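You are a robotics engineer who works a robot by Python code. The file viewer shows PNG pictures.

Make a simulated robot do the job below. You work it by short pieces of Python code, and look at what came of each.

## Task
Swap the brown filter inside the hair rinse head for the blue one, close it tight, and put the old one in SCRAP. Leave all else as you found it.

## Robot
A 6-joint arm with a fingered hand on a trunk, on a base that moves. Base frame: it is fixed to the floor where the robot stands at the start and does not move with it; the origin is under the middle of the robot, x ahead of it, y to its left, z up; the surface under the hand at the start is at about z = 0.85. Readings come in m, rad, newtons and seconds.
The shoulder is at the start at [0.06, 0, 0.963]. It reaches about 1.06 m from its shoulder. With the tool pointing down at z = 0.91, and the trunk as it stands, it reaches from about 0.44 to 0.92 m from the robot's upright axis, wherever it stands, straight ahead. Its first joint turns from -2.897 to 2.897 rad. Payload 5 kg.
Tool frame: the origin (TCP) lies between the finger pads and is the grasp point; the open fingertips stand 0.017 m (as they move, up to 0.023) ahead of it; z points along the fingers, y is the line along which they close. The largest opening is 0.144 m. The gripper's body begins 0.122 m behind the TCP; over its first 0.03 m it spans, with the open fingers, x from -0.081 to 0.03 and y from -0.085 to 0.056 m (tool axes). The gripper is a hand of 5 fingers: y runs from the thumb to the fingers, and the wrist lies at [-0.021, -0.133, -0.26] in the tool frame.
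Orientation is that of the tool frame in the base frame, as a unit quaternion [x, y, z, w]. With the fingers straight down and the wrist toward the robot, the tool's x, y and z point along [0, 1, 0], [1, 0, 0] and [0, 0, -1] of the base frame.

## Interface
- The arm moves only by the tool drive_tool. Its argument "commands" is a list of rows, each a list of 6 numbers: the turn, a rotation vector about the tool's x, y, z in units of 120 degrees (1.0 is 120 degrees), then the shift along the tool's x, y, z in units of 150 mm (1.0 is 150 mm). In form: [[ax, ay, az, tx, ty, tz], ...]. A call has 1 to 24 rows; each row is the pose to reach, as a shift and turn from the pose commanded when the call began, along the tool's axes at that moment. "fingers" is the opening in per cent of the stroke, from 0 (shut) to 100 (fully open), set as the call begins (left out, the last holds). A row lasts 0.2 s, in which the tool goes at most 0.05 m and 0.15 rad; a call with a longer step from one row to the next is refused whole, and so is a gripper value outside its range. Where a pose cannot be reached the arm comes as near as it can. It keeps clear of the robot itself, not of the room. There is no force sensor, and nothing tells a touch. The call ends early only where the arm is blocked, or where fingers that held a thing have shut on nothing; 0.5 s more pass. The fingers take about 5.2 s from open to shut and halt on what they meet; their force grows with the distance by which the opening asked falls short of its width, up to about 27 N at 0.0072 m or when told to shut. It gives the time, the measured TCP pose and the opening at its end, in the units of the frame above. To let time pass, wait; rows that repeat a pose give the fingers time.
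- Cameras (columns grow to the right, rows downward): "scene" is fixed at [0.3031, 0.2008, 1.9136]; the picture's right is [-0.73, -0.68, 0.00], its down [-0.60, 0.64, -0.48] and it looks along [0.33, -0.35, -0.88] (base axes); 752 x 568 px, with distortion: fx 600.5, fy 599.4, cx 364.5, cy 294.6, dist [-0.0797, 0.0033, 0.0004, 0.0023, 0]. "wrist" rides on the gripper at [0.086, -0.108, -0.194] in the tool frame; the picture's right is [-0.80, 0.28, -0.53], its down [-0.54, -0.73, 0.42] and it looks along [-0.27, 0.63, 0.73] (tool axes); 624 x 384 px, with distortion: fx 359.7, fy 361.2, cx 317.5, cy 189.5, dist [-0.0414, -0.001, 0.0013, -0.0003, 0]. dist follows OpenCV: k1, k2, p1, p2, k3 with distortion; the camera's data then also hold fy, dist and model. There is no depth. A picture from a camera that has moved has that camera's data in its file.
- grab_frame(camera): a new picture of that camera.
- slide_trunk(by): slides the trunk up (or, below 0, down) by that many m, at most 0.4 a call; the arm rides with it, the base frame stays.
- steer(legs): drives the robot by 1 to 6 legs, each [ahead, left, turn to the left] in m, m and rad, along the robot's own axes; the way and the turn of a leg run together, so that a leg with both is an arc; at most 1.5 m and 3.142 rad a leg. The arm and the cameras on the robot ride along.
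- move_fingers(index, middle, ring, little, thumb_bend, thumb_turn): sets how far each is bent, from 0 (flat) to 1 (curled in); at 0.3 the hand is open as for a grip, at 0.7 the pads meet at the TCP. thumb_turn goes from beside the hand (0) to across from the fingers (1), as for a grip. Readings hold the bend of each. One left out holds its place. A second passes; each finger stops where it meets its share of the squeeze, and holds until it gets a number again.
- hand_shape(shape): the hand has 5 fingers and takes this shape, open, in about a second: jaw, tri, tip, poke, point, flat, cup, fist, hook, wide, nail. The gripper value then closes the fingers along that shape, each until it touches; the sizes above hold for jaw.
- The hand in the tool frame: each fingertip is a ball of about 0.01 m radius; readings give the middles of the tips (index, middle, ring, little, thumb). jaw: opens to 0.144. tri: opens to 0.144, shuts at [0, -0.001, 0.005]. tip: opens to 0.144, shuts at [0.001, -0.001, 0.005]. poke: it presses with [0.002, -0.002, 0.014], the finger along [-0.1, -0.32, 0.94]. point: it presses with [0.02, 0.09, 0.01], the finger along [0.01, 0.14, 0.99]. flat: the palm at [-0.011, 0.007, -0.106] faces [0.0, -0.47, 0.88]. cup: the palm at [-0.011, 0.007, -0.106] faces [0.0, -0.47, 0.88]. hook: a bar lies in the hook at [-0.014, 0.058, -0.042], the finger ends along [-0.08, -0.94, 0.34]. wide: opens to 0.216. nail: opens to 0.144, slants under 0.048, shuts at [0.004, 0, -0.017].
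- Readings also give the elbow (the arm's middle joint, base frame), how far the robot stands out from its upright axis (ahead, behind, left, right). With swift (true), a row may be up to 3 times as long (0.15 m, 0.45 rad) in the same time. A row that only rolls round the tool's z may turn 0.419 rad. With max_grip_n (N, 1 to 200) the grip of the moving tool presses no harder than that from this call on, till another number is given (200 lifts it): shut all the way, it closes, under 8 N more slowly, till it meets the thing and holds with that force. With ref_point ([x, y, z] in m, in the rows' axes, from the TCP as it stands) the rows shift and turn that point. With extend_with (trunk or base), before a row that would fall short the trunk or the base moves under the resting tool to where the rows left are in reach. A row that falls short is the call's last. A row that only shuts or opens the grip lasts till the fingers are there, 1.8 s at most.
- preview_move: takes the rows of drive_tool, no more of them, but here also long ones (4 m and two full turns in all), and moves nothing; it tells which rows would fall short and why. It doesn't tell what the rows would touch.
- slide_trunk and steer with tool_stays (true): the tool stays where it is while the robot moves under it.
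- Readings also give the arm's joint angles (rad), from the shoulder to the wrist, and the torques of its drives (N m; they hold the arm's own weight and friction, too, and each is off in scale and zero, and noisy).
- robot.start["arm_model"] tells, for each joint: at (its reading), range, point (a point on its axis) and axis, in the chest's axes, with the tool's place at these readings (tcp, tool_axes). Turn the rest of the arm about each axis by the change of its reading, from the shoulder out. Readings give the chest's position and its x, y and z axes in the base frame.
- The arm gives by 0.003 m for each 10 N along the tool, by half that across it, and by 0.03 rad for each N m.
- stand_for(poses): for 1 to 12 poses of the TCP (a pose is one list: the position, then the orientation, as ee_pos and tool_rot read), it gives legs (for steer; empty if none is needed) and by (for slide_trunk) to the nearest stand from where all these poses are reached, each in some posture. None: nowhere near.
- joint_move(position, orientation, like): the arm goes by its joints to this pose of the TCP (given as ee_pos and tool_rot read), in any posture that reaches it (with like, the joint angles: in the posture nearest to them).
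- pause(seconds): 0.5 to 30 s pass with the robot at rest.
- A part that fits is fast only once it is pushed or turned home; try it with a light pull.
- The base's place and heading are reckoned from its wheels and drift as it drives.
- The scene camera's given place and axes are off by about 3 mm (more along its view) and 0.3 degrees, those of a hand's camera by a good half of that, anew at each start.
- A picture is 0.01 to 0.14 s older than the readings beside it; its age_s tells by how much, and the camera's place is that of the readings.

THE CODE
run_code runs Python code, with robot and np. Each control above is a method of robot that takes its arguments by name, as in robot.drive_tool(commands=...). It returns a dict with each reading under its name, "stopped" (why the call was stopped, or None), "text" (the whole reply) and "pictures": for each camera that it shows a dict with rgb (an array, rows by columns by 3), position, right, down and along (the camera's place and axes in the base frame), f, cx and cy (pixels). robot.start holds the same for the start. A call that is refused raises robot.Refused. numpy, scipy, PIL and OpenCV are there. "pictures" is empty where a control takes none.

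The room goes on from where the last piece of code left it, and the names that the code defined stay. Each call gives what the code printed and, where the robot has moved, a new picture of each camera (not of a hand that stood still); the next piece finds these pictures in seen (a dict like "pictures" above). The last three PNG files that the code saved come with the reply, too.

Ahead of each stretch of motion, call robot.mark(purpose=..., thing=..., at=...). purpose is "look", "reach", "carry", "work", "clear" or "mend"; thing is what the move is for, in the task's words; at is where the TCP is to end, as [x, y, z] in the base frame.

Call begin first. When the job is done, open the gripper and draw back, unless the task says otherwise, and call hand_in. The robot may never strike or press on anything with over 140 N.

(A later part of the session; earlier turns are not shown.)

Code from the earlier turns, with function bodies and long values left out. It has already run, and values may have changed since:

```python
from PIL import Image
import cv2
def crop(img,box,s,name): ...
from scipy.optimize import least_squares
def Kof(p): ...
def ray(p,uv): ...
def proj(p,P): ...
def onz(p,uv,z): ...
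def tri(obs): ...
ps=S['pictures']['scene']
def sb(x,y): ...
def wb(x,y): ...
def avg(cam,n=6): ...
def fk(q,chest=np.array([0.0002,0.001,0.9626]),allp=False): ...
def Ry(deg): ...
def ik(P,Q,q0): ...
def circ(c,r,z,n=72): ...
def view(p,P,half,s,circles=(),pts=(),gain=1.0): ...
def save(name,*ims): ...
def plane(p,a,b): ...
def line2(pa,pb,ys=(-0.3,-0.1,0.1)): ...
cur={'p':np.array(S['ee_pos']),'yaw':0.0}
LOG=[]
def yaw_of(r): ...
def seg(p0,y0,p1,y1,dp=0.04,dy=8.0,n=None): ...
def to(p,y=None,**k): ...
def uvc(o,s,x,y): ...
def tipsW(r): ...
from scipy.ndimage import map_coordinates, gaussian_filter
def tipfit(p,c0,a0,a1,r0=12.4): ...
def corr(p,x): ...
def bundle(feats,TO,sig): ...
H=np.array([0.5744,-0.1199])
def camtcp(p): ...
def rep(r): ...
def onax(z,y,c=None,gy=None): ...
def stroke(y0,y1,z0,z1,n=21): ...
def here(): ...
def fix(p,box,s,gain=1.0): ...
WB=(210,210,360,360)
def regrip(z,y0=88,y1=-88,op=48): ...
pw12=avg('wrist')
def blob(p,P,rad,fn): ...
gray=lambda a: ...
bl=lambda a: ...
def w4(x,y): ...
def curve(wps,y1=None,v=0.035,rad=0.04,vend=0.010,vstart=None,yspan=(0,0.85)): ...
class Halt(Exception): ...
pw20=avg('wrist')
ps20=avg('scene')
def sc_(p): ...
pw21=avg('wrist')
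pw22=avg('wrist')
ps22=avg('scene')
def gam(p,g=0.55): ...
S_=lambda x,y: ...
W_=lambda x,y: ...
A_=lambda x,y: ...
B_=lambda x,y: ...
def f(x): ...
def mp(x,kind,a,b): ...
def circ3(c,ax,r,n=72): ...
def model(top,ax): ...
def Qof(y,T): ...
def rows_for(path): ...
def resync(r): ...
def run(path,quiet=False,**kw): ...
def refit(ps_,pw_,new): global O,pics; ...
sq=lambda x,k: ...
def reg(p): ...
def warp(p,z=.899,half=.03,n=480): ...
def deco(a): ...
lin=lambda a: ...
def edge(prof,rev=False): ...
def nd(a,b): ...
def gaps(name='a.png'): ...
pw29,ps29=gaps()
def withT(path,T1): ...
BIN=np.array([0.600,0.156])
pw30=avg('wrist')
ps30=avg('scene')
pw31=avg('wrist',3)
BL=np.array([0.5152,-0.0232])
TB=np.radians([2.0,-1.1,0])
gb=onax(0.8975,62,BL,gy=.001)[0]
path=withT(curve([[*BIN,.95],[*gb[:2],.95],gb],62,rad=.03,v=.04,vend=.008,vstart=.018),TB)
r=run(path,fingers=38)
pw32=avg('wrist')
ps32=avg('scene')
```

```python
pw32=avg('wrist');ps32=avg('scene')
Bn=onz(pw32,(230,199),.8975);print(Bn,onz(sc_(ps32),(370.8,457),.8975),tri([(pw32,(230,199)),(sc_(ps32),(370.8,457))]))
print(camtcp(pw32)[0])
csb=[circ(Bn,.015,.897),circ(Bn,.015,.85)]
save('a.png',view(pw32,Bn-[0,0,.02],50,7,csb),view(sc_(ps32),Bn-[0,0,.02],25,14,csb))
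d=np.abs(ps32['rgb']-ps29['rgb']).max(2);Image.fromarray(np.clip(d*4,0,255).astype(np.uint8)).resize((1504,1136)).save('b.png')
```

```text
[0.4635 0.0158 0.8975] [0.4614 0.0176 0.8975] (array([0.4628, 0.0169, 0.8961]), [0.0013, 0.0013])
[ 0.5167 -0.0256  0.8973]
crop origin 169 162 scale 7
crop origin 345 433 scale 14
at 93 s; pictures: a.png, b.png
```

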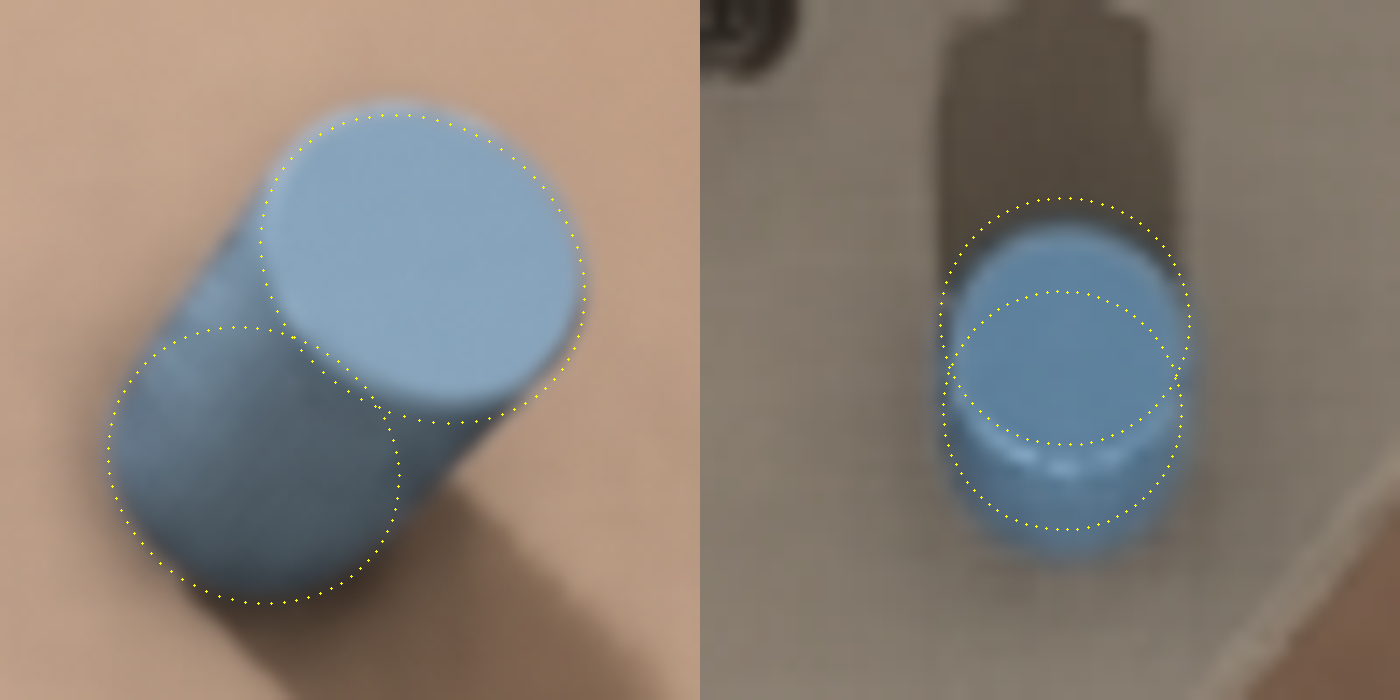

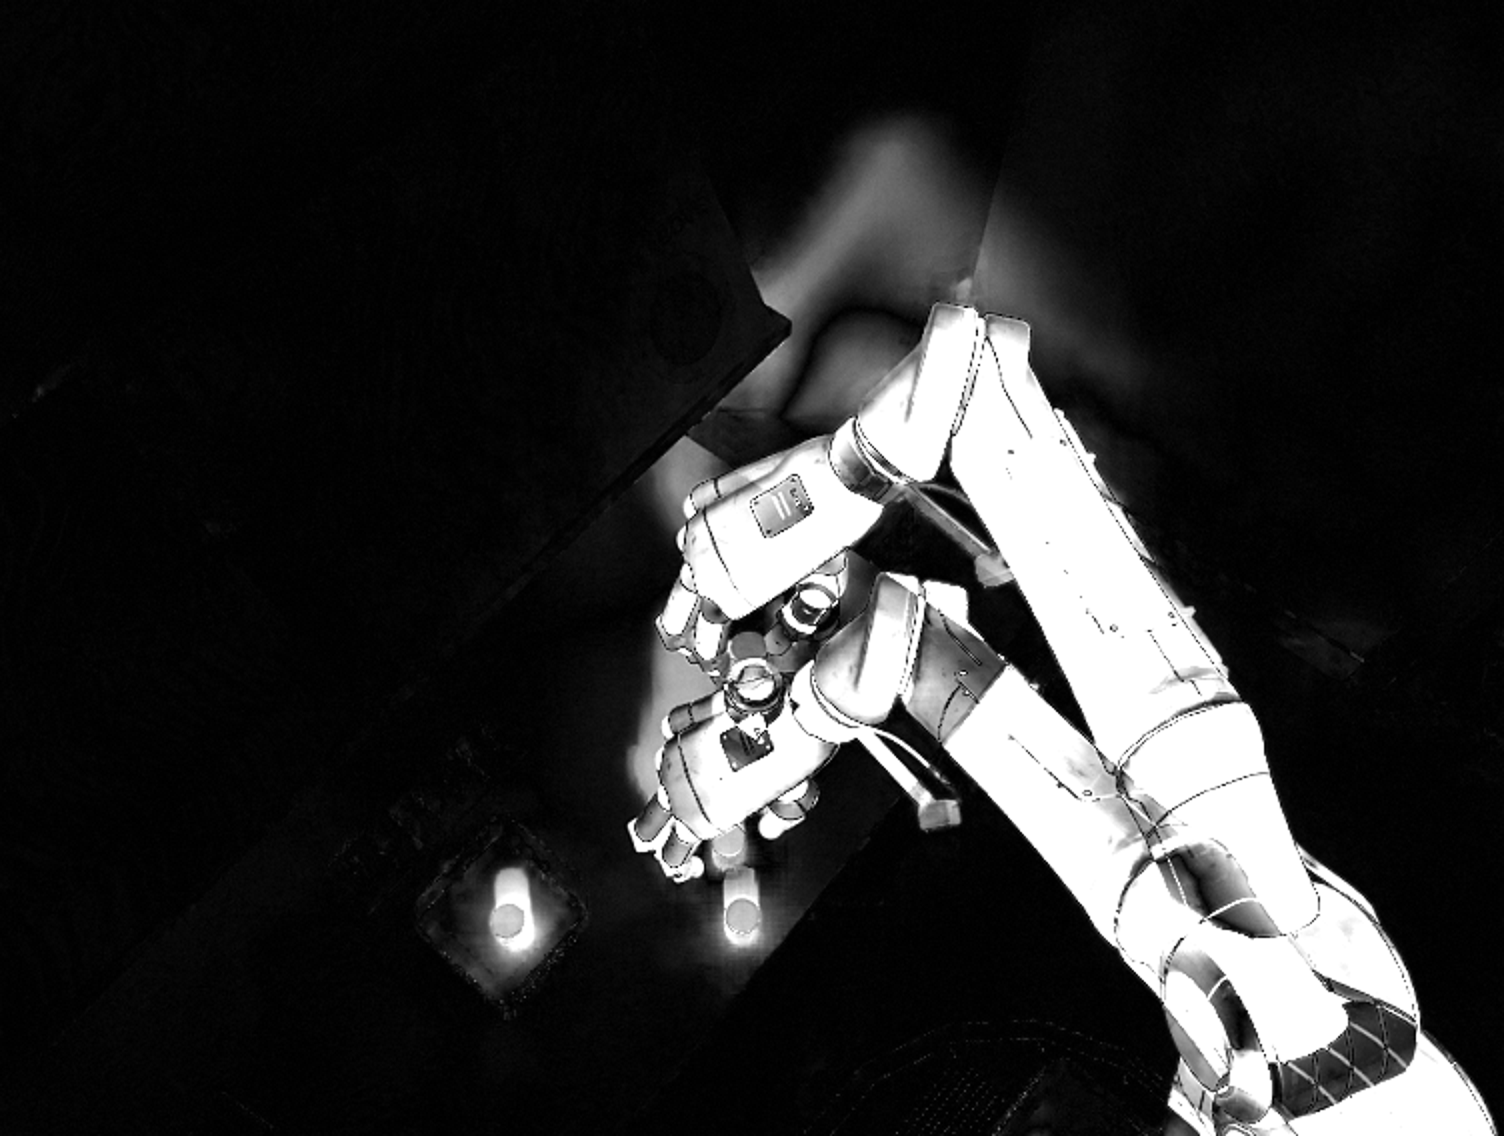

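```python
cur['p']=cur['p']+[0,-.0012,0]
BL=np.array([0.4631,0.0169]);gb=onax(0.8975,62,BL,gy=.001)[0]
robot.mark(purpose='reach',thing='blue filter',at=list(gb))
xt=Ry(62)[:,0]
r=run([(gb-xt*d,62) for d in(.052,.032,.014,.004,0)],fingers=42)
pw33=avg('wrist');ps33=avg('scene');r33=r
print(camtcp(pw33)[0])
save('a.png',fix(pw31,WB,5,1.1),fix(pw33,WB,5,1.1))
```

```text
t 94.4 stop None pos [0.4627, 0.0179, 0.8975] fk [0.4626 0.0178 0.8973] cmd [0.4636 0.0178 0.8975] 62.0 yaw/tilt [61.89 -1.25  1.69] fkyaw [61.87 -1.15  1.67] gap 0.0583
  tips [[0.0134, 0.0413, 0.0064], [-0.0114, 0.0395, 0.0065], [-0.0007, -0.0411, 0.0041]] bend [0.53, 0.53, 0.95, 0.96, 0.54, 1.0]
  tq [0.93, -18.32, -0.5, -19.56, 1.45, 1.8, 0.04] q [0.321, -0.124, 0.0, 2.204, 0.429, 1.267, -2.145]
[0.463  0.0175 0.8961]
at 94 s; pictures: scene, wrist, a.png
```

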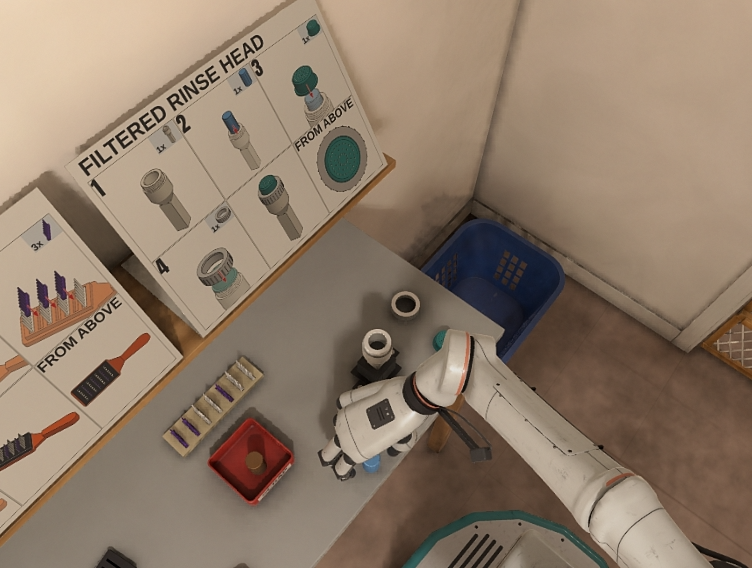

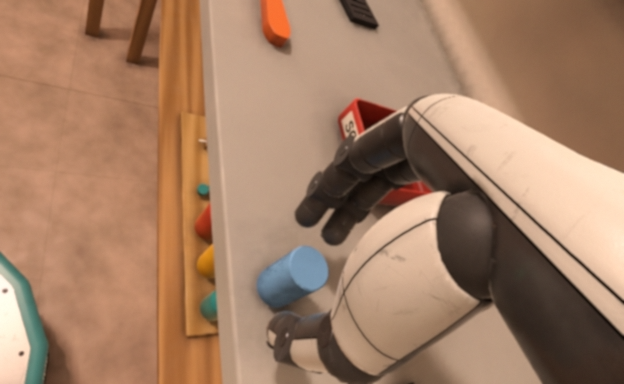

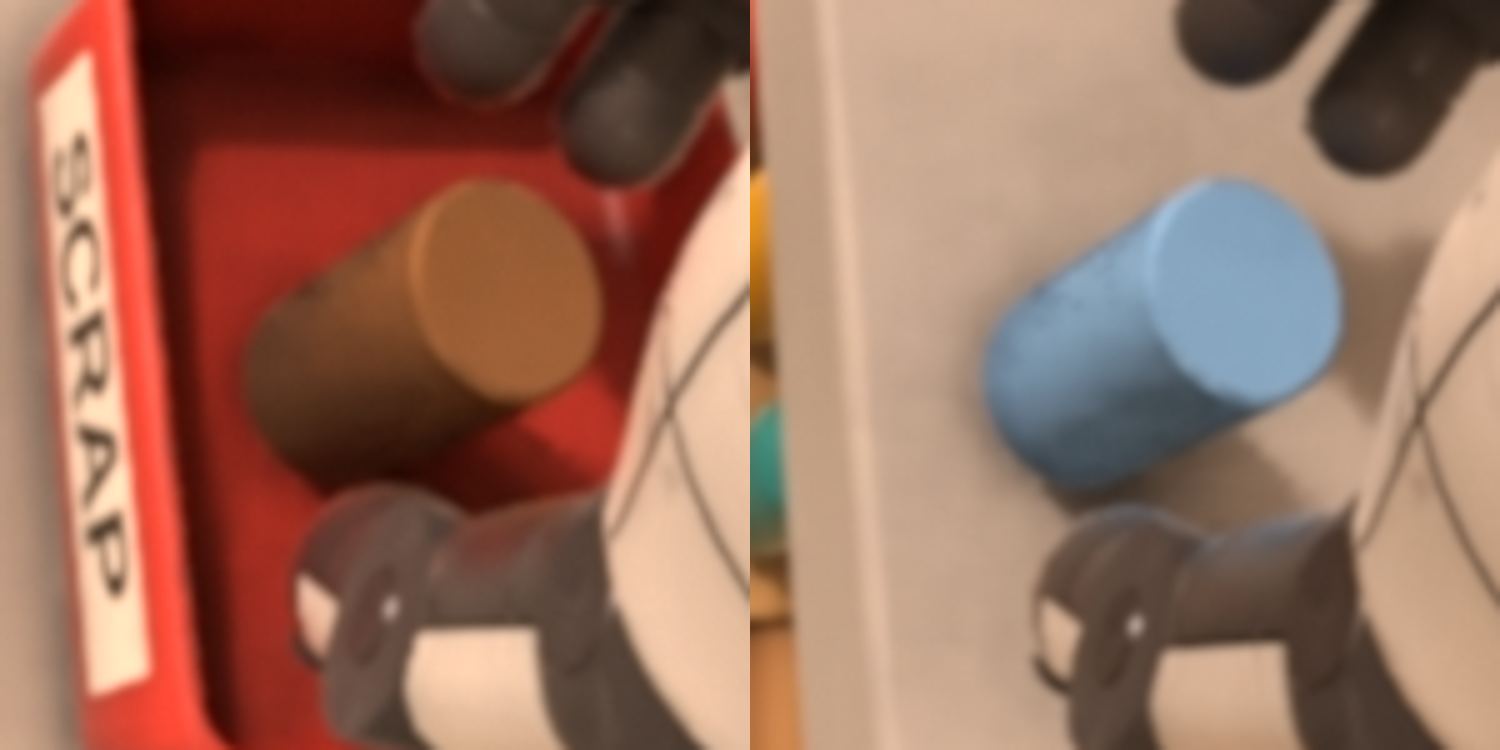

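```python
gb2=gb+xt*.0015+[0,0,-.0012]
r=run([(gb2,62)]*6,fingers=0,max_grip_n=9)
pw34=avg('wrist');r34=r
if r['finger_gap']>0.018:
    robot.mark(purpose='carry',thing='blue filter',at=[*H,1.0])
    H2=H+[-.0005,-.0005]
    gp=onax(1.040,62,H2,gy=.001)[0]
    path=curve([[*gb2[:2],.96],[.50,-.03,1.06],[*gp[:2],1.06],gp],62,rad=.04,v=.035,vend=.006,vstart=.012)
    r=run(path)
    pw35=avg('wrist');ps35=avg('scene');r35=r
    save('a.png',fix(pw34,WB,5,1.1),fix(pw35,WB,5,1.))
    save('b.png',view(ps33,[*H,1.0],30,12,gain=1.2),view(ps35,[*H,1.0],30,12,gain=1.2))
```

```text
t 96.1 stop None pos [0.4618, 0.0195, 0.8952] fk [0.461  0.0191 0.8957] cmd [0.4622 0.0185 0.8963] 62.0 yaw/tilt [62.   -1.11  1.61] fkyaw [61.92 -1.06  1.7 ] gap 0.0193
  tips [[0.0118, 0.0166, 0.0061], [-0.0131, 0.0185, 0.0066], [0.0, -0.0267, 0.0043]] bend [0.66, 0.65, 0.96, 0.97, 0.62, 1.0]
  tq [0.42, -18.29, -0.22, -19.53, 1.64, 1.59, -0.04] q [0.319, -0.126, 0.0, 2.21, 0.431, 1.264, -2.145]
t 99.3 stop None pos [0.5746, -0.1193, 1.0391] fk [ 0.5733 -0.12    1.0388] cmd [ 0.5744 -0.1195  1.04  ] 62.0 yaw/tilt [62.   -0.94  1.89] fkyaw [61.98 -1.09  1.85] gap 0.0183
  tips [[0.0127, 0.0156, 0.006], [-0.0118, 0.0175, 0.0058], [0.0006, -0.025, 0.0044]] bend [0.66, 0.65, 1.0, 1.0, 0.62, 1.0]
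  tq [0.0, -31.63, -0.29, -20.33, 1.82, 1.77, 0.06] q [0.503, 0.227, 0.0, 1.449, 0.119, 1.808, -2.215]
crop origin 346 306 scale 12
crop origin 346 306 scale 12
at 99 s; pictures: scene, wrist, a.png, b.png
```

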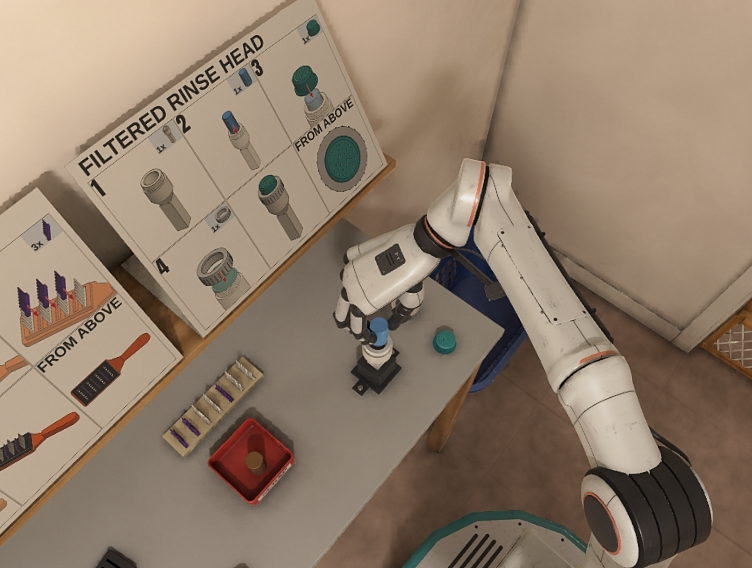

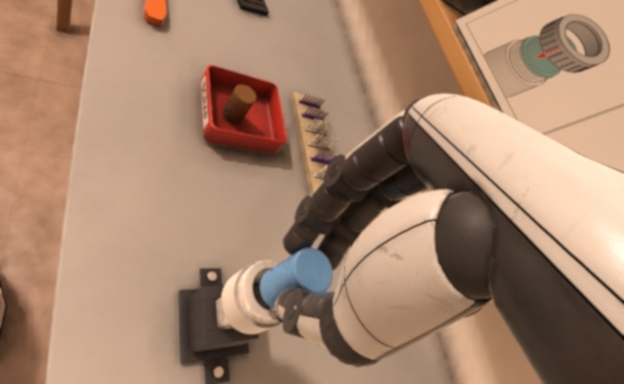

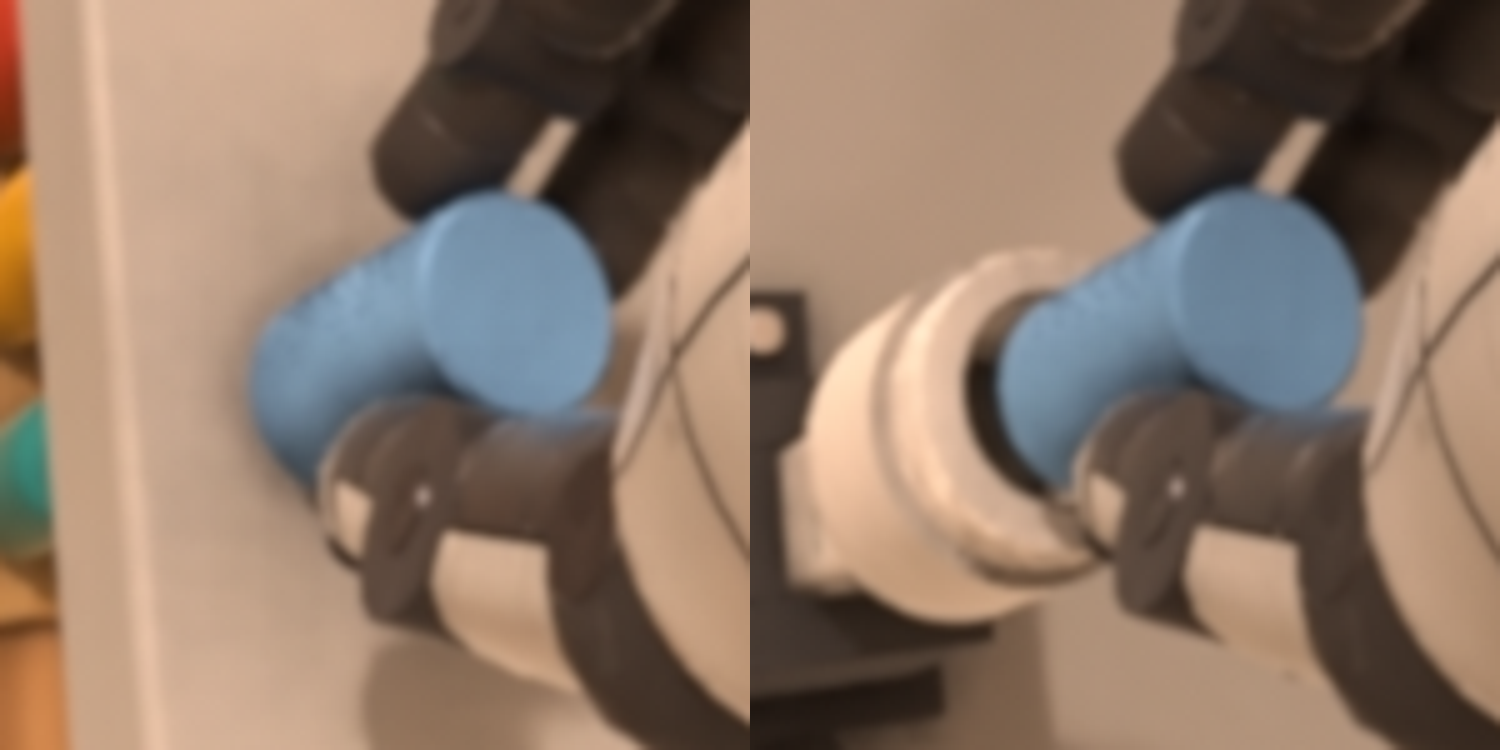

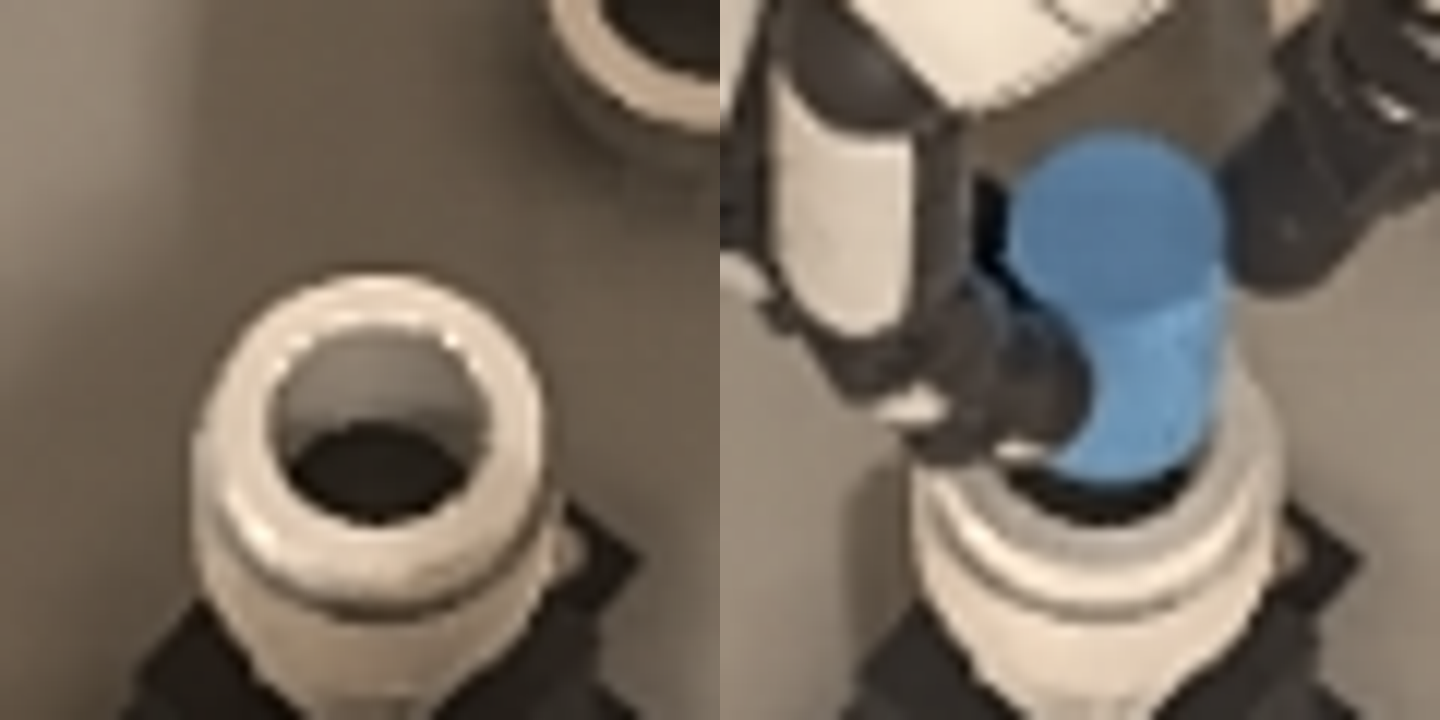

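```python
def cfit(p,c,r,z,ang,fn,sign,w=3.0,freer=False):
    # ang: range of picture directions (deg, y down) of the edge points as seen from the centre
    g=fn(np.asarray(p['rgb'],float));c=np.array(c[:2],float)
    for it in range(4):
        C=circ(c,r,z,120)[:-1];U=proj(p,C);u0=proj(p,[*c,z])[0];E=[]
        for i,u in enumerate(U):
            a=np.degrees(np.arctan2(*(u-u0)[::-1]))
            if not any((a-a0)%360<=(a1-a0) for a0,a1 in ang): continue
            t=U[(i+1)%120]-U[i-1];n=np.array([t[1],-t[0]]);n/=np.linalg.norm(n);n*=np.sign(n@(u-u0))
            s_=np.arange(-w,w,.1);v=map_coordinates(g,[u[1]+s_*n[1],u[0]+s_*n[0]],order=1);v=gaussian_filter(v,4,mode='nearest');k=np.argmax(sign*np.gradient(v));E.append(u+s_[k]*n)
        Pz=np.array([onz(p,e,z)[:2] for e in E])
        s=least_squares(lambda x:(np.linalg.norm(Pz-x[:2],axis=1)-(x[2] if freer else r))*1000,[*c,r],loss='soft_l1',f_scale=.3,x_scale=.001);c=s.x[:2]
        if freer: r=s.x[2]
    print('  fit',c,round(r,4),'rms mm',round(float(np.std(s.fun)),2),len(E));return c
red=lambda a:a[...,0];blu=lambda a:a[...,2]
m_w=cfit(pw35,onz(pw35,(277,289),.982),.016,.982,[(100,255)],red,1)
b_w=cfit(pw35,onz(pw35,(280,287),.9938),.015,.9938,[(115,225)],blu,-1)
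t_w=cfit(pw35,onz(pw35,(312,270),1.0405),.015,1.0405,[(230,345),(95,130)],blu,-1)
m_s=cfit(sc_(ps33),H,.016,.982,[(0,359)],red,1,w=2,freer=True)
b_s=cfit(sc_(ps35),H+[-.001,-.001],.015,.9938,[(30,150)],blu,-1,w=2)
t_s=cfit(sc_(ps35),H+[-.001,-.001],.015,1.0405,[(150,380)],blu,-1,w=2)
print('bottom-mouth',b_w-m_w,b_s-m_s,'top-mouth',t_w-m_w,t_s-m_s)
save('a.png',view(pw35,[*H,1.01],55,7,[circ(m_w,.016,.982),circ(b_w,.015,.9938),circ(t_w,.015,1.0405)]),view(sc_(ps35),[*H,1.0],27,14,[circ(m_s,.016,.982),circ(b_s,.015,.9938),circ(t_s,.015,1.0405)]))
```

```text
fit [ 0.5744 -0.1193] 0.016 rms mm 0.22 51
  fit [ 0.5734 -0.1222] 0.015 rms mm 0.06 34
  fit [ 0.5748 -0.1217] 0.015 rms mm 0.6 51
  fit [ 0.5738 -0.1196] 0.0157 rms mm 0.27 120
  fit [ 0.5736 -0.1206] 0.015 rms mm 0.77 38
  fit [ 0.5738 -0.1218] 0.015 rms mm 0.29 79
bottom-mouth [-0.001  -0.0029] [-0.0002 -0.001 ] top-mouth [ 0.0004 -0.0025] [ 0.0001 -0.0022]
crop origin 234 224 scale 7
crop origin 350 309 scale 14
at 99 s; pictures: a.png
```

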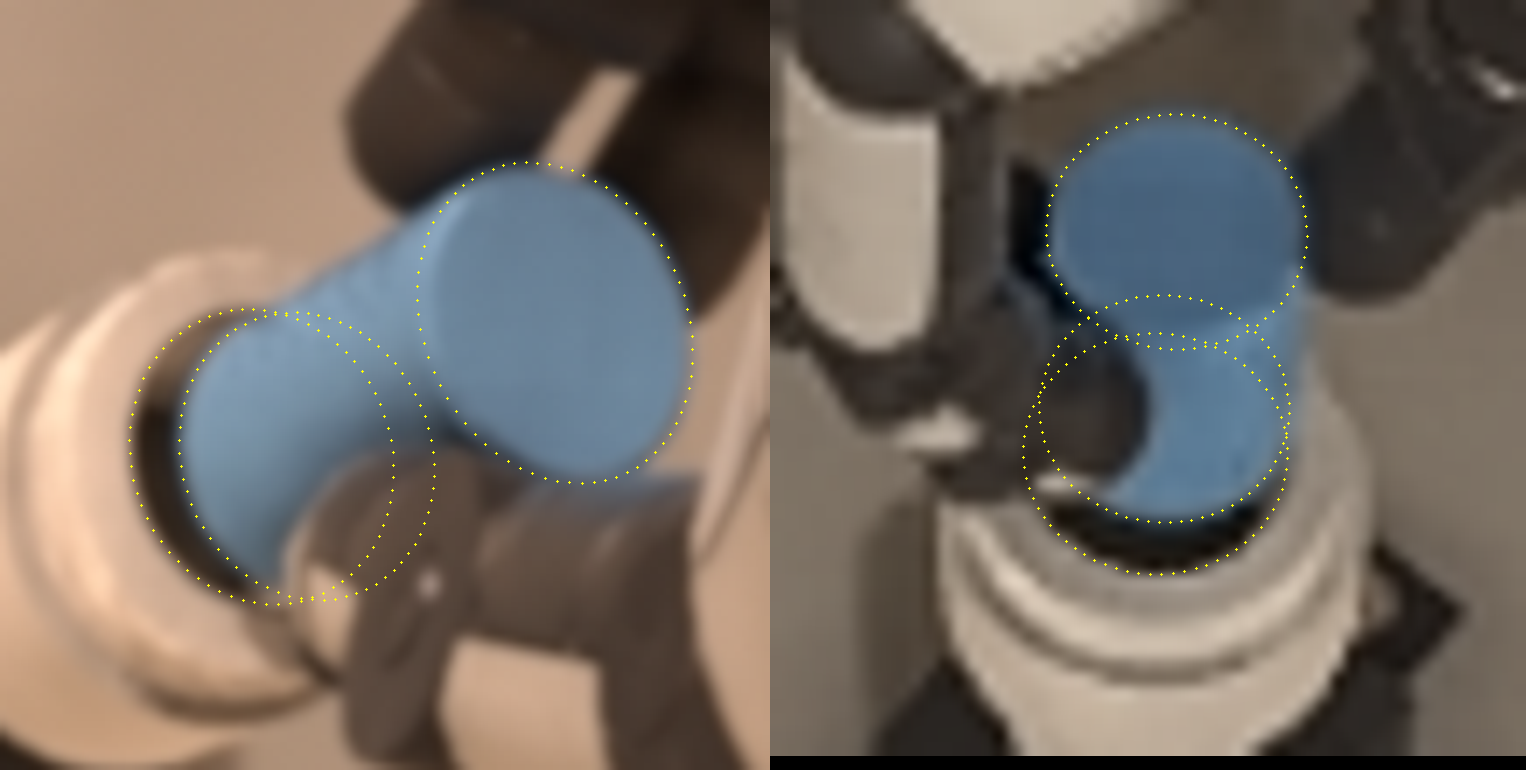

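```python
p0=cur['p']+[.0004,.0023,0]
r=run([(p0+[0,0,-.005],62),(p0+[0,0,-.0085],62)])
pw36=avg('wrist');ps36=avg('scene');r36=r
zb=.9938-.008
lum=lambda a:a@[.3,.59,.11]
m_w=cfit(pw36,m_w,.016,.982,[(100,255)],red,1)
b_w=cfit(pw36,m_w,.0148,zb,[(115,225)],blu,-1,w=2)
t_w=cfit(pw36,m_w,.0148,zb+.0467,[(230,300)],blu,-1)
t_s=cfit(sc_(ps36),m_s,.015,zb+.0467,[(150,380)],blu,-1,w=2)
print('bottom-mouth',b_w-m_w,'top-mouth',t_w-m_w,t_s-m_s)
save('a.png',view(pw36,[*H,1.0],55,7,[circ(m_w,.016,.982),circ(m_w,.0148,zb),circ(m_w,.0148,zb+.0467)]),view(sc_(ps36),[*H,1.0],27,14,[circ(m_s,.016,.982),circ(m_s,.0148,zb),circ(m_s,.0148,zb+.0467)]))
```

```text
t 100.1 stop None pos [0.5748, -0.1179, 1.0307] fk [ 0.5742 -0.1164  1.0305] cmd [ 0.5748 -0.1172  1.0315] 62.0 yaw/tilt [62.   -0.94  1.89] fkyaw [61.98 -0.99  2.01] gap 0.0183
  tips [[0.0127, 0.0156, 0.006], [-0.0118, 0.0175, 0.0058], [0.0006, -0.025, 0.0044]] bend [0.66, 0.65, 1.0, 1.0, 0.62, 1.0]
  tq [0.83, -31.49, -0.28, -20.63, 1.87, 1.78, 0.02] q [0.497, 0.227, 0.0, 1.47, 0.133, 1.784, -2.211]
  fit [ 0.5734 -0.1199] 0.016 rms mm 0.2 51
  fit [ 0.573  -0.1205] 0.0148 rms mm 0.06 34
  fit [ 0.5741 -0.1201] 0.0148 rms mm 0.71 27
  fit [ 0.5744 -0.1191] 0.015 rms mm 0.48 79
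bottom-mouth [-0.0004 -0.0006] top-mouth [ 0.0007 -0.0002] [0.0006 0.0005]
crop origin 234 227 scale 7
crop origin 350 309 scale 14
at 100 s; pictures: scene, wrist, a.png
```

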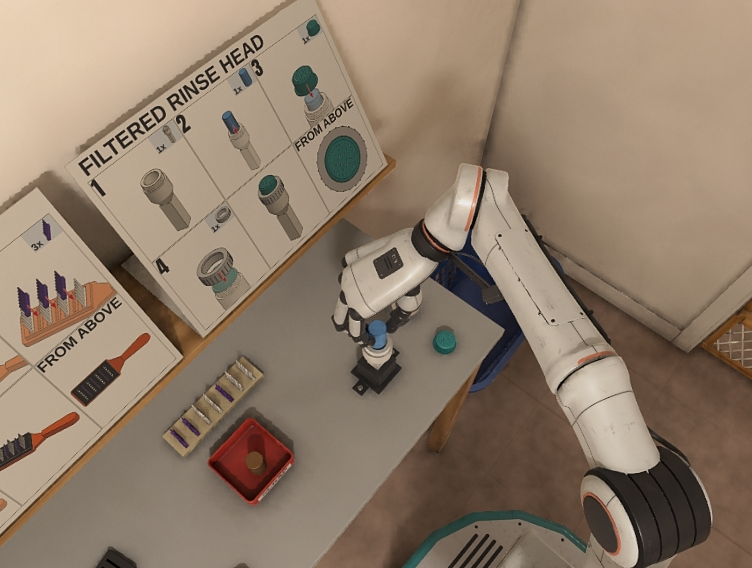

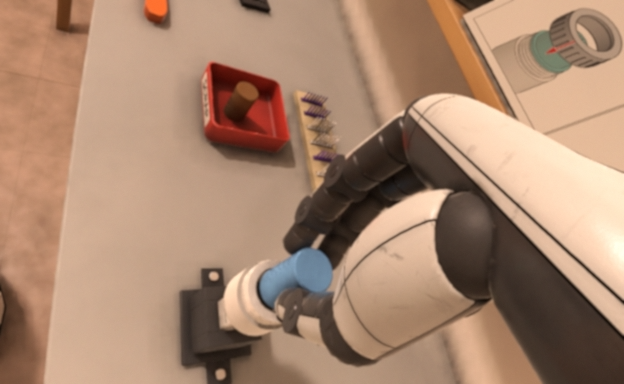

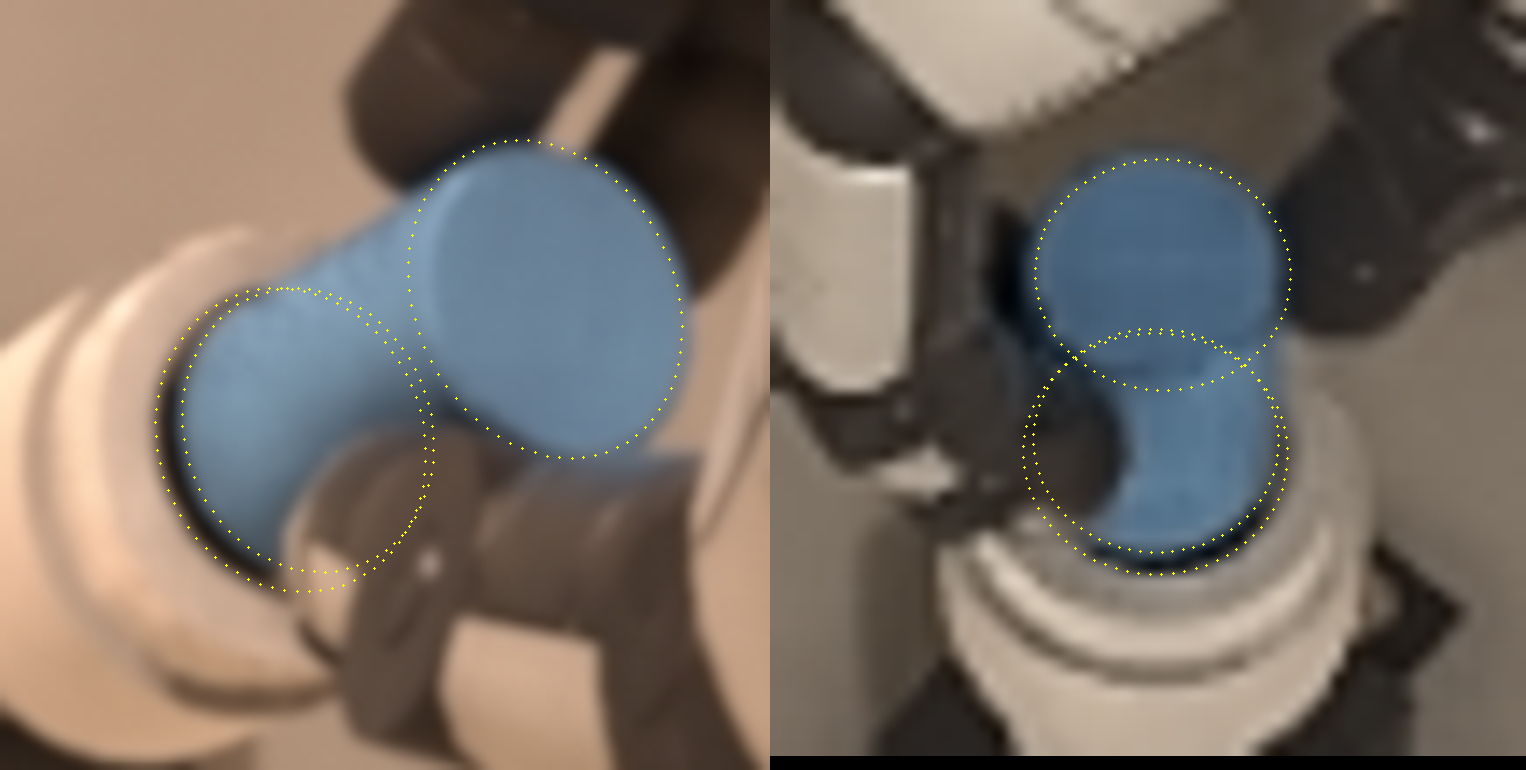

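```python
robot.mark(purpose='work',thing='blue filter into the rinse head',at=[*cur['p'][:2],0.9995])
p0=cur['p']+[.0001,.0001,0]
r=run([(p0+[0,0,-d],62) for d in(.003,.006,.010)])
q=avg('wrist',3)
def shift(a,b,box):
    A=np.asarray(a['rgb'],np.float32).mean(2)[box[1]:box[3],box[0]:box[2]];B=np.asarray(b['rgb'],np.float32).mean(2)[box[1]-8:box[3]+8,box[0]-8:box[2]+8]
    M=cv2.matchTemplate(cv2.resize(B,None,fx=4,fy=4,interpolation=cv2.INTER_CUBIC),cv2.resize(A,None,fx=4,fy=4,interpolation=cv2.INTER_CUBIC),cv2.TM_CCOEFF_NORMED);_,v,_,l=cv2.minMaxLoc(M);return np.array(l)/4-8,v
def bluebox(p):
    a=np.asarray(p['rgb'])[235:300,290:345];m=a[...,2]>a[...,0]*1.15;ys,xs=np.nonzero(m);return np.array([xs.mean(),ys.mean(),m.sum()])
print(bluebox(pw36),bluebox(q))
if np.abs(bluebox(pw36)-bluebox(q))[:2].max()<0.7 and r['joint torques'][1]<-29.5:
    r=run([(np.r_[p0[:2],z],62) for z in(1.016,1.010,1.005,1.0015,.9995)])
pw37=avg('wrist');ps37=avg('scene');r37=r
save('a.png',fix(pw37,WB,5,1.),view(ps37,[*H,1.0],30,12,gain=1.2))
```

```text
t 101.0 stop None pos [0.5742, -0.1167, 1.0204] fk [ 0.574  -0.1178  1.0212] cmd [ 0.5749 -0.1171  1.0215] 62.0 yaw/tilt [62.   -0.94  1.89] fkyaw [61.98 -1.13  1.88] gap 0.0189
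  tips [[0.0127, 0.0156, 0.006], [-0.0118, 0.0175, 0.0058], [0.0006, -0.025, 0.0044]] bend [0.66, 0.65, 1.0, 1.0, 0.62, 1.0]
  tq [0.54, -31.13, -0.19, -20.72, 1.88, 1.91, 0.03] q [0.499, 0.227, 0.0, 1.492, 0.145, 1.759, -2.217]
[  20.0656   34.7214 1601.    ] [  19.8768   34.6542 1599.    ]
t 102.3 stop None pos [0.5747, -0.1164, 1.0018] fk [ 0.5744 -0.117   1.0011] cmd [ 0.5749 -0.1171  0.9995] 62.0 yaw/tilt [61.89 -1.22  2.06] fkyaw [61.98 -1.24  2.07] gap 0.0189
  tips [[0.0127, 0.0156, 0.006], [-0.0124, 0.0172, 0.0068], [0.0011, -0.0246, 0.0034]] bend [0.66, 0.66, 1.0, 1.0, 0.62, 1.0]
  tq [-0.24, -28.64, -0.05, -17.94, 1.17, 1.24, -0.05] q [0.499, 0.232, 0.0, 1.536, 0.175, 1.709, -2.227]
crop origin 346 306 scale 12
at 102 s; pictures: scene, wrist, a.png
```

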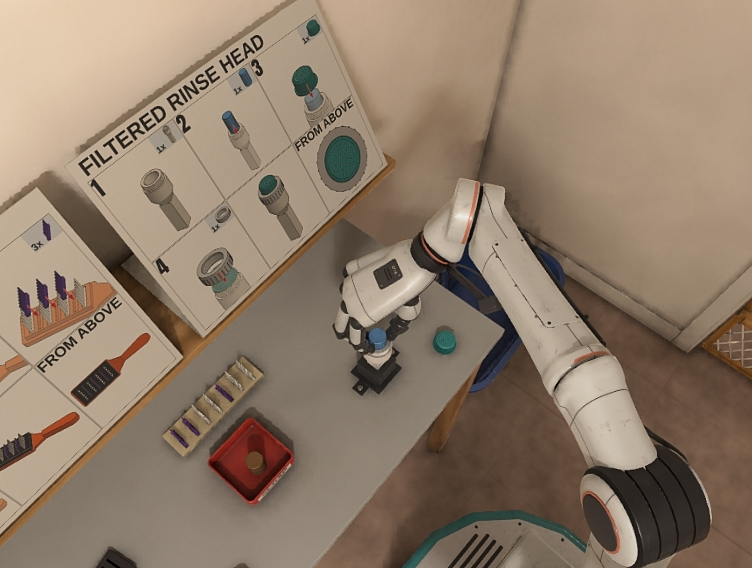

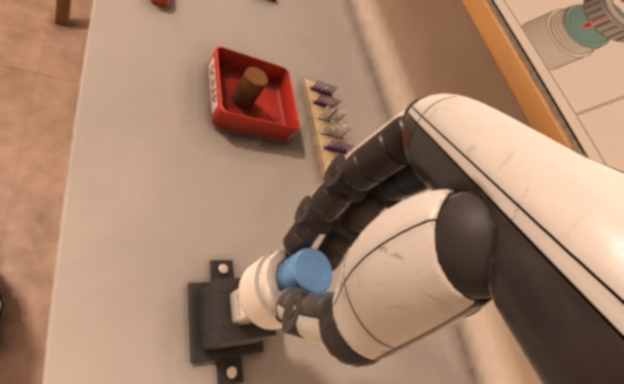

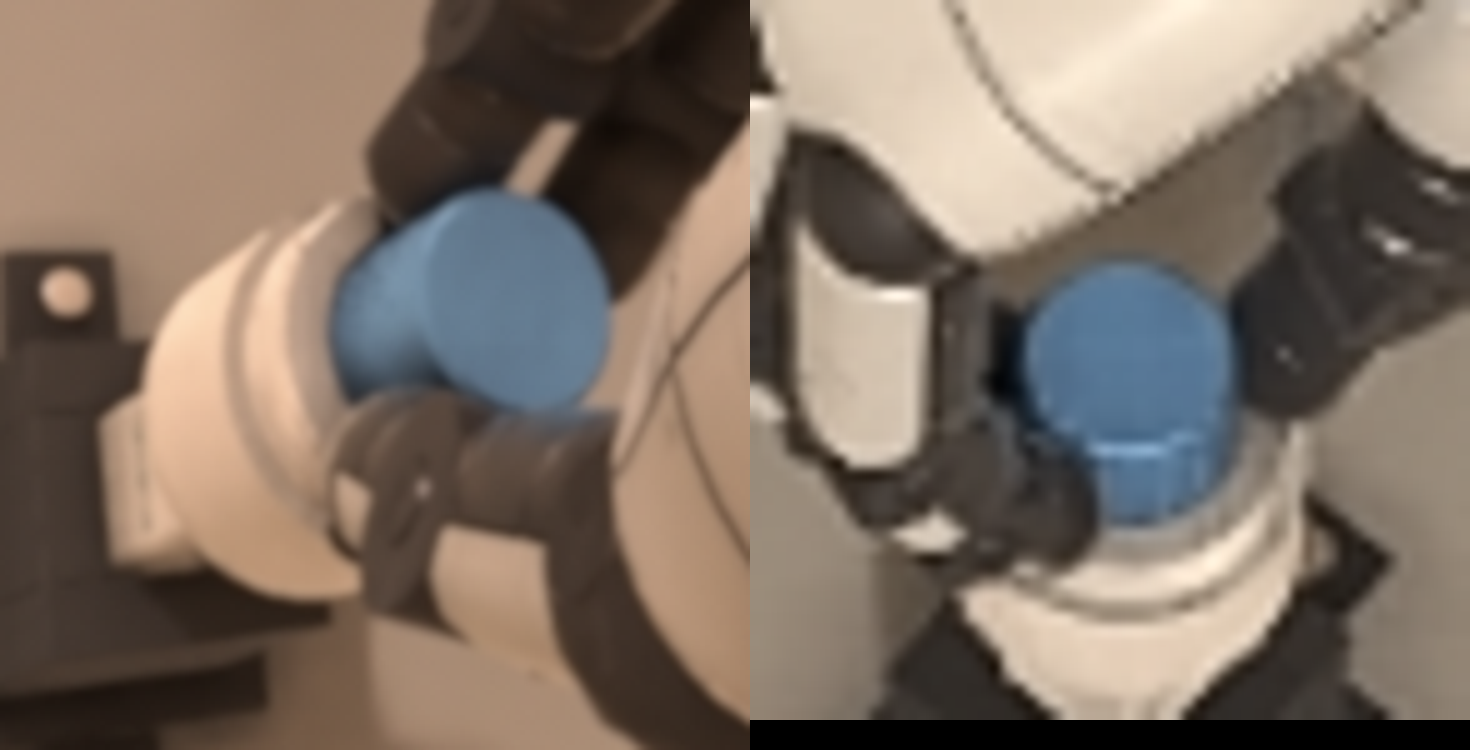

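```python
robot.mark(purpose='clear',thing='blue filter',at=[*cur['p'][:2],1.002])
r=run([(np.r_[cur['p'][:2],1.002],62)]*4,fingers=40)
pw38=avg('wrist');ps38=avg('scene');r38=r
save('a.png',fix(pw22,WB,5,1.),fix(pw38,WB,5,1.1))
save('b.png',view(ps22,[*H,1.0],30,12,gain=1.2),view(ps38,[*H,1.0],30,12,gain=1.2))
```

```text
t 103.5 stop None pos [0.5741, -0.1171, 1.0028] fk [ 0.5743 -0.118   1.0021] cmd [ 0.5749 -0.1171  1.002 ] 62.0 yaw/tilt [62.11 -0.94  1.89] fkyaw [61.97 -1.13  1.85] gap 0.0523
  tips [[0.0127, 0.0385, 0.0064], [-0.0113, 0.038, 0.0063], [0.0, -0.0412, 0.0033]] bend [0.54, 0.54, 0.98, 0.99, 0.55, 1.0]
  tq [0.0, -30.86, -0.62, -20.75, 1.77, 1.93, 0.09] q [0.499, 0.232, 0.0, 1.532, 0.169, 1.712, -2.225]
crop origin 346 306 scale 12
crop origin 346 306 scale 12
at 103 s; pictures: scene, wrist, a.png, b.png
```

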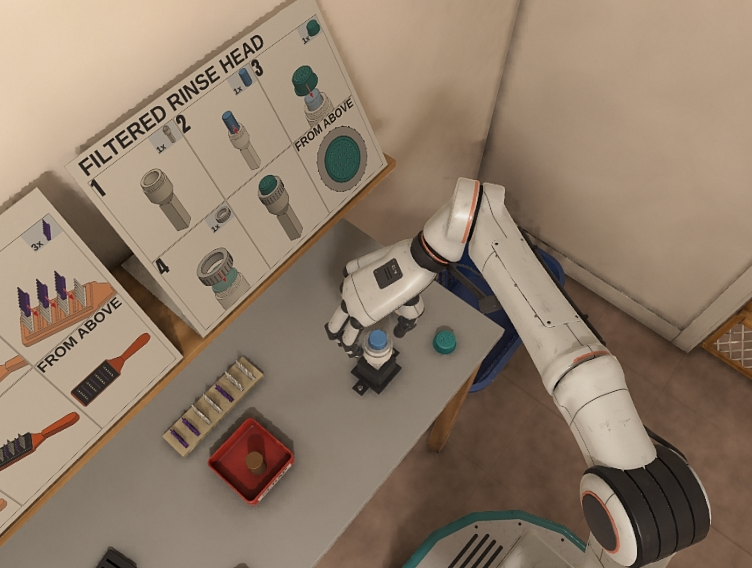

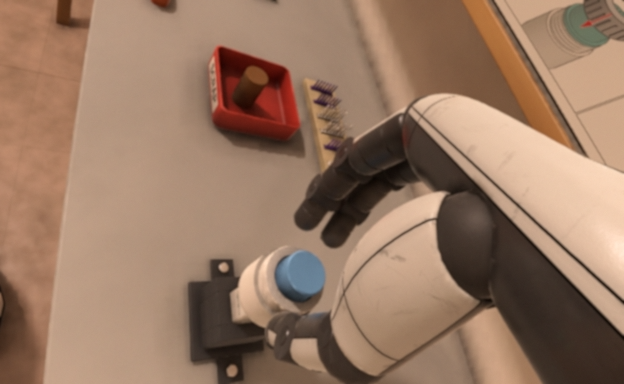

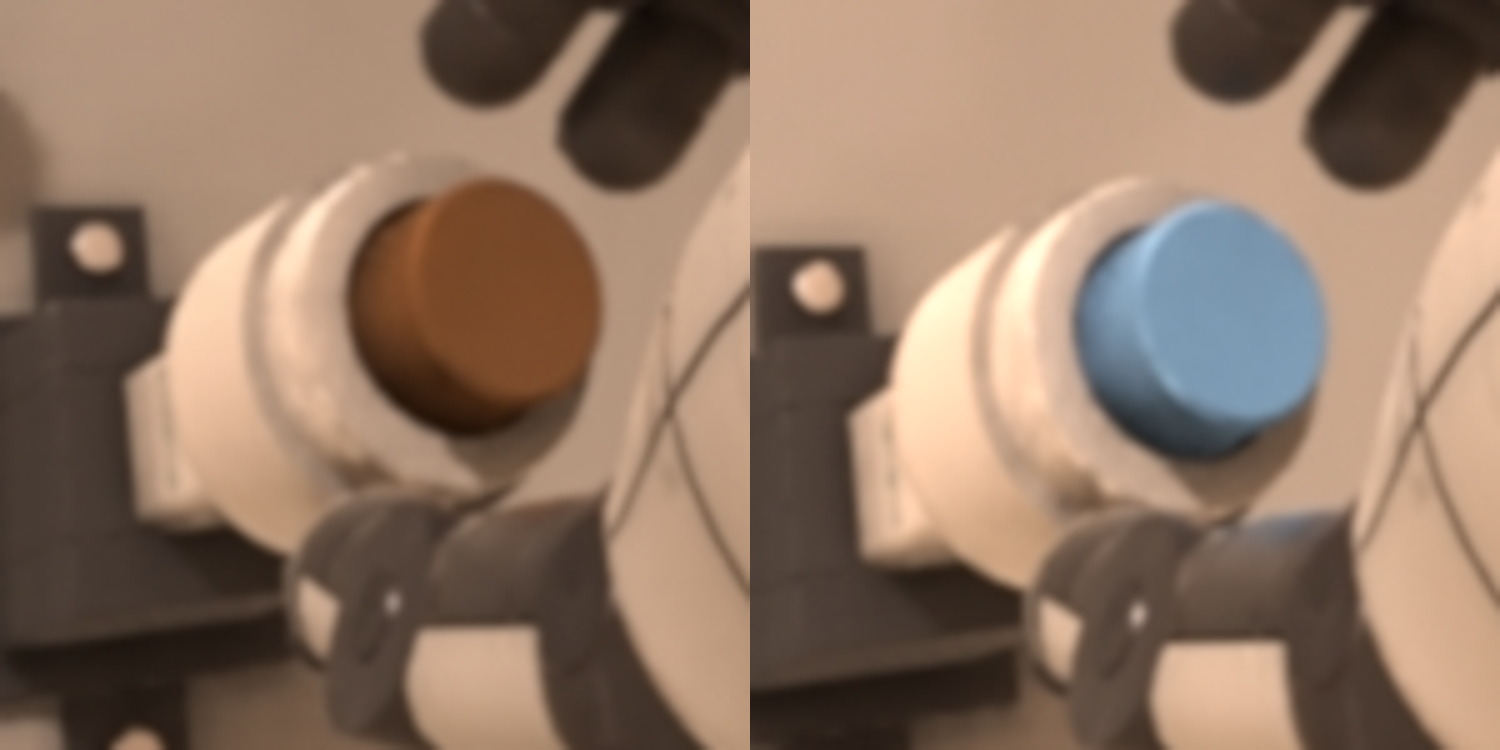

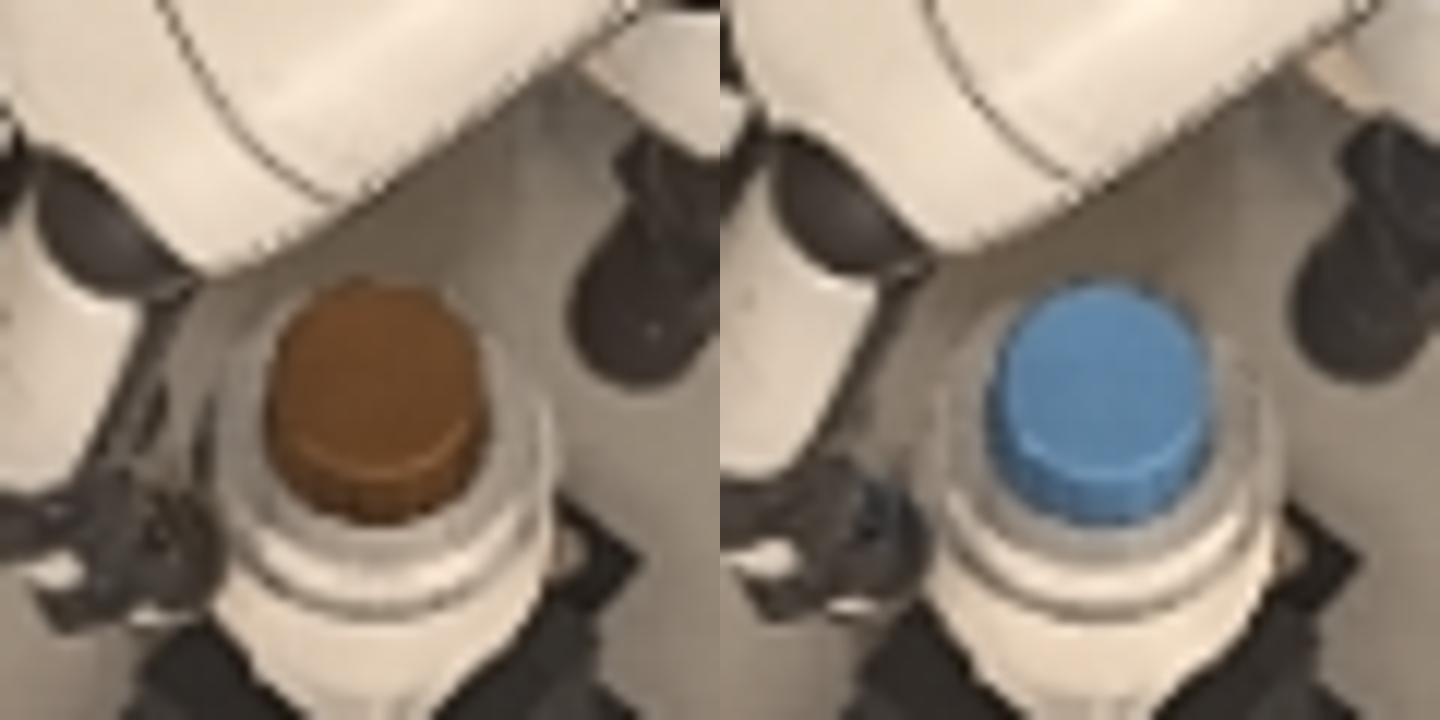

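```python
grn=lambda a:2*a[...,1]-2*a[...,0]
Cc=onz(pw21,uvc((210,210),5,1272-750,279),.872);print(Cc,camtcp(pw21)[0])
u0=blob(ps22,Cc,16,grn);u1=blob(ps38,Cc,16,grn);print(u0,u1)
assert np.abs(u0-u1).max()<.5
gc=np.array([.515,-.2508,.8683])
robot.mark(purpose='reach',thing='green spray cap of the rinse head',at=list(gc))
path=withT(curve([[*cur['p'][:2],1.045],[*gc[:2],1.045],gc],62,rad=.035,v=.04,vend=.007,vstart=.015),[0,0,0])
r=run(path,fingers=43)
pw39=avg('wrist');ps39=avg('scene');r39=r
save('a.png',fix(pw21,WB,5,1.1),fix(pw39,WB,5,1.1))
save('b.png',view(pw20,[*H,.975],50,7,gain=1.2),view(pw39,[*H,.975],50,7,gain=1.2))
```

```text
[ 0.5138 -0.2519  0.872 ] [ 0.5135 -0.2522  0.868 ]
[444.4826 342.0158] [444.4734 342.016 ]
t 107.1 stop None pos [0.5154, -0.2504, 0.8686] fk [ 0.5143 -0.251   0.8675] cmd [ 0.515  -0.2508  0.8683] 62.0 yaw/tilt [61.87  0.08  0.14] fkyaw [61.87  0.04  0.14] gap 0.0604
  tips [[0.0129, 0.0409, 0.0058], [-0.0118, 0.0411, 0.0057], [0.0005, -0.0417, 0.0037]] bend [0.53, 0.53, 0.95, 0.96, 0.53, 1.0]
  tq [-0.51, -33.85, -0.45, -18.76, 1.4, 2.28, 0.12] q [0.745, 0.396, 0.0, 1.632, 0.157, 1.618, -2.527]
crop origin 394 -15 scale 7
crop origin 392 -14 scale 7
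at 107 s; pictures: scene, wrist, a.png, b.png
```

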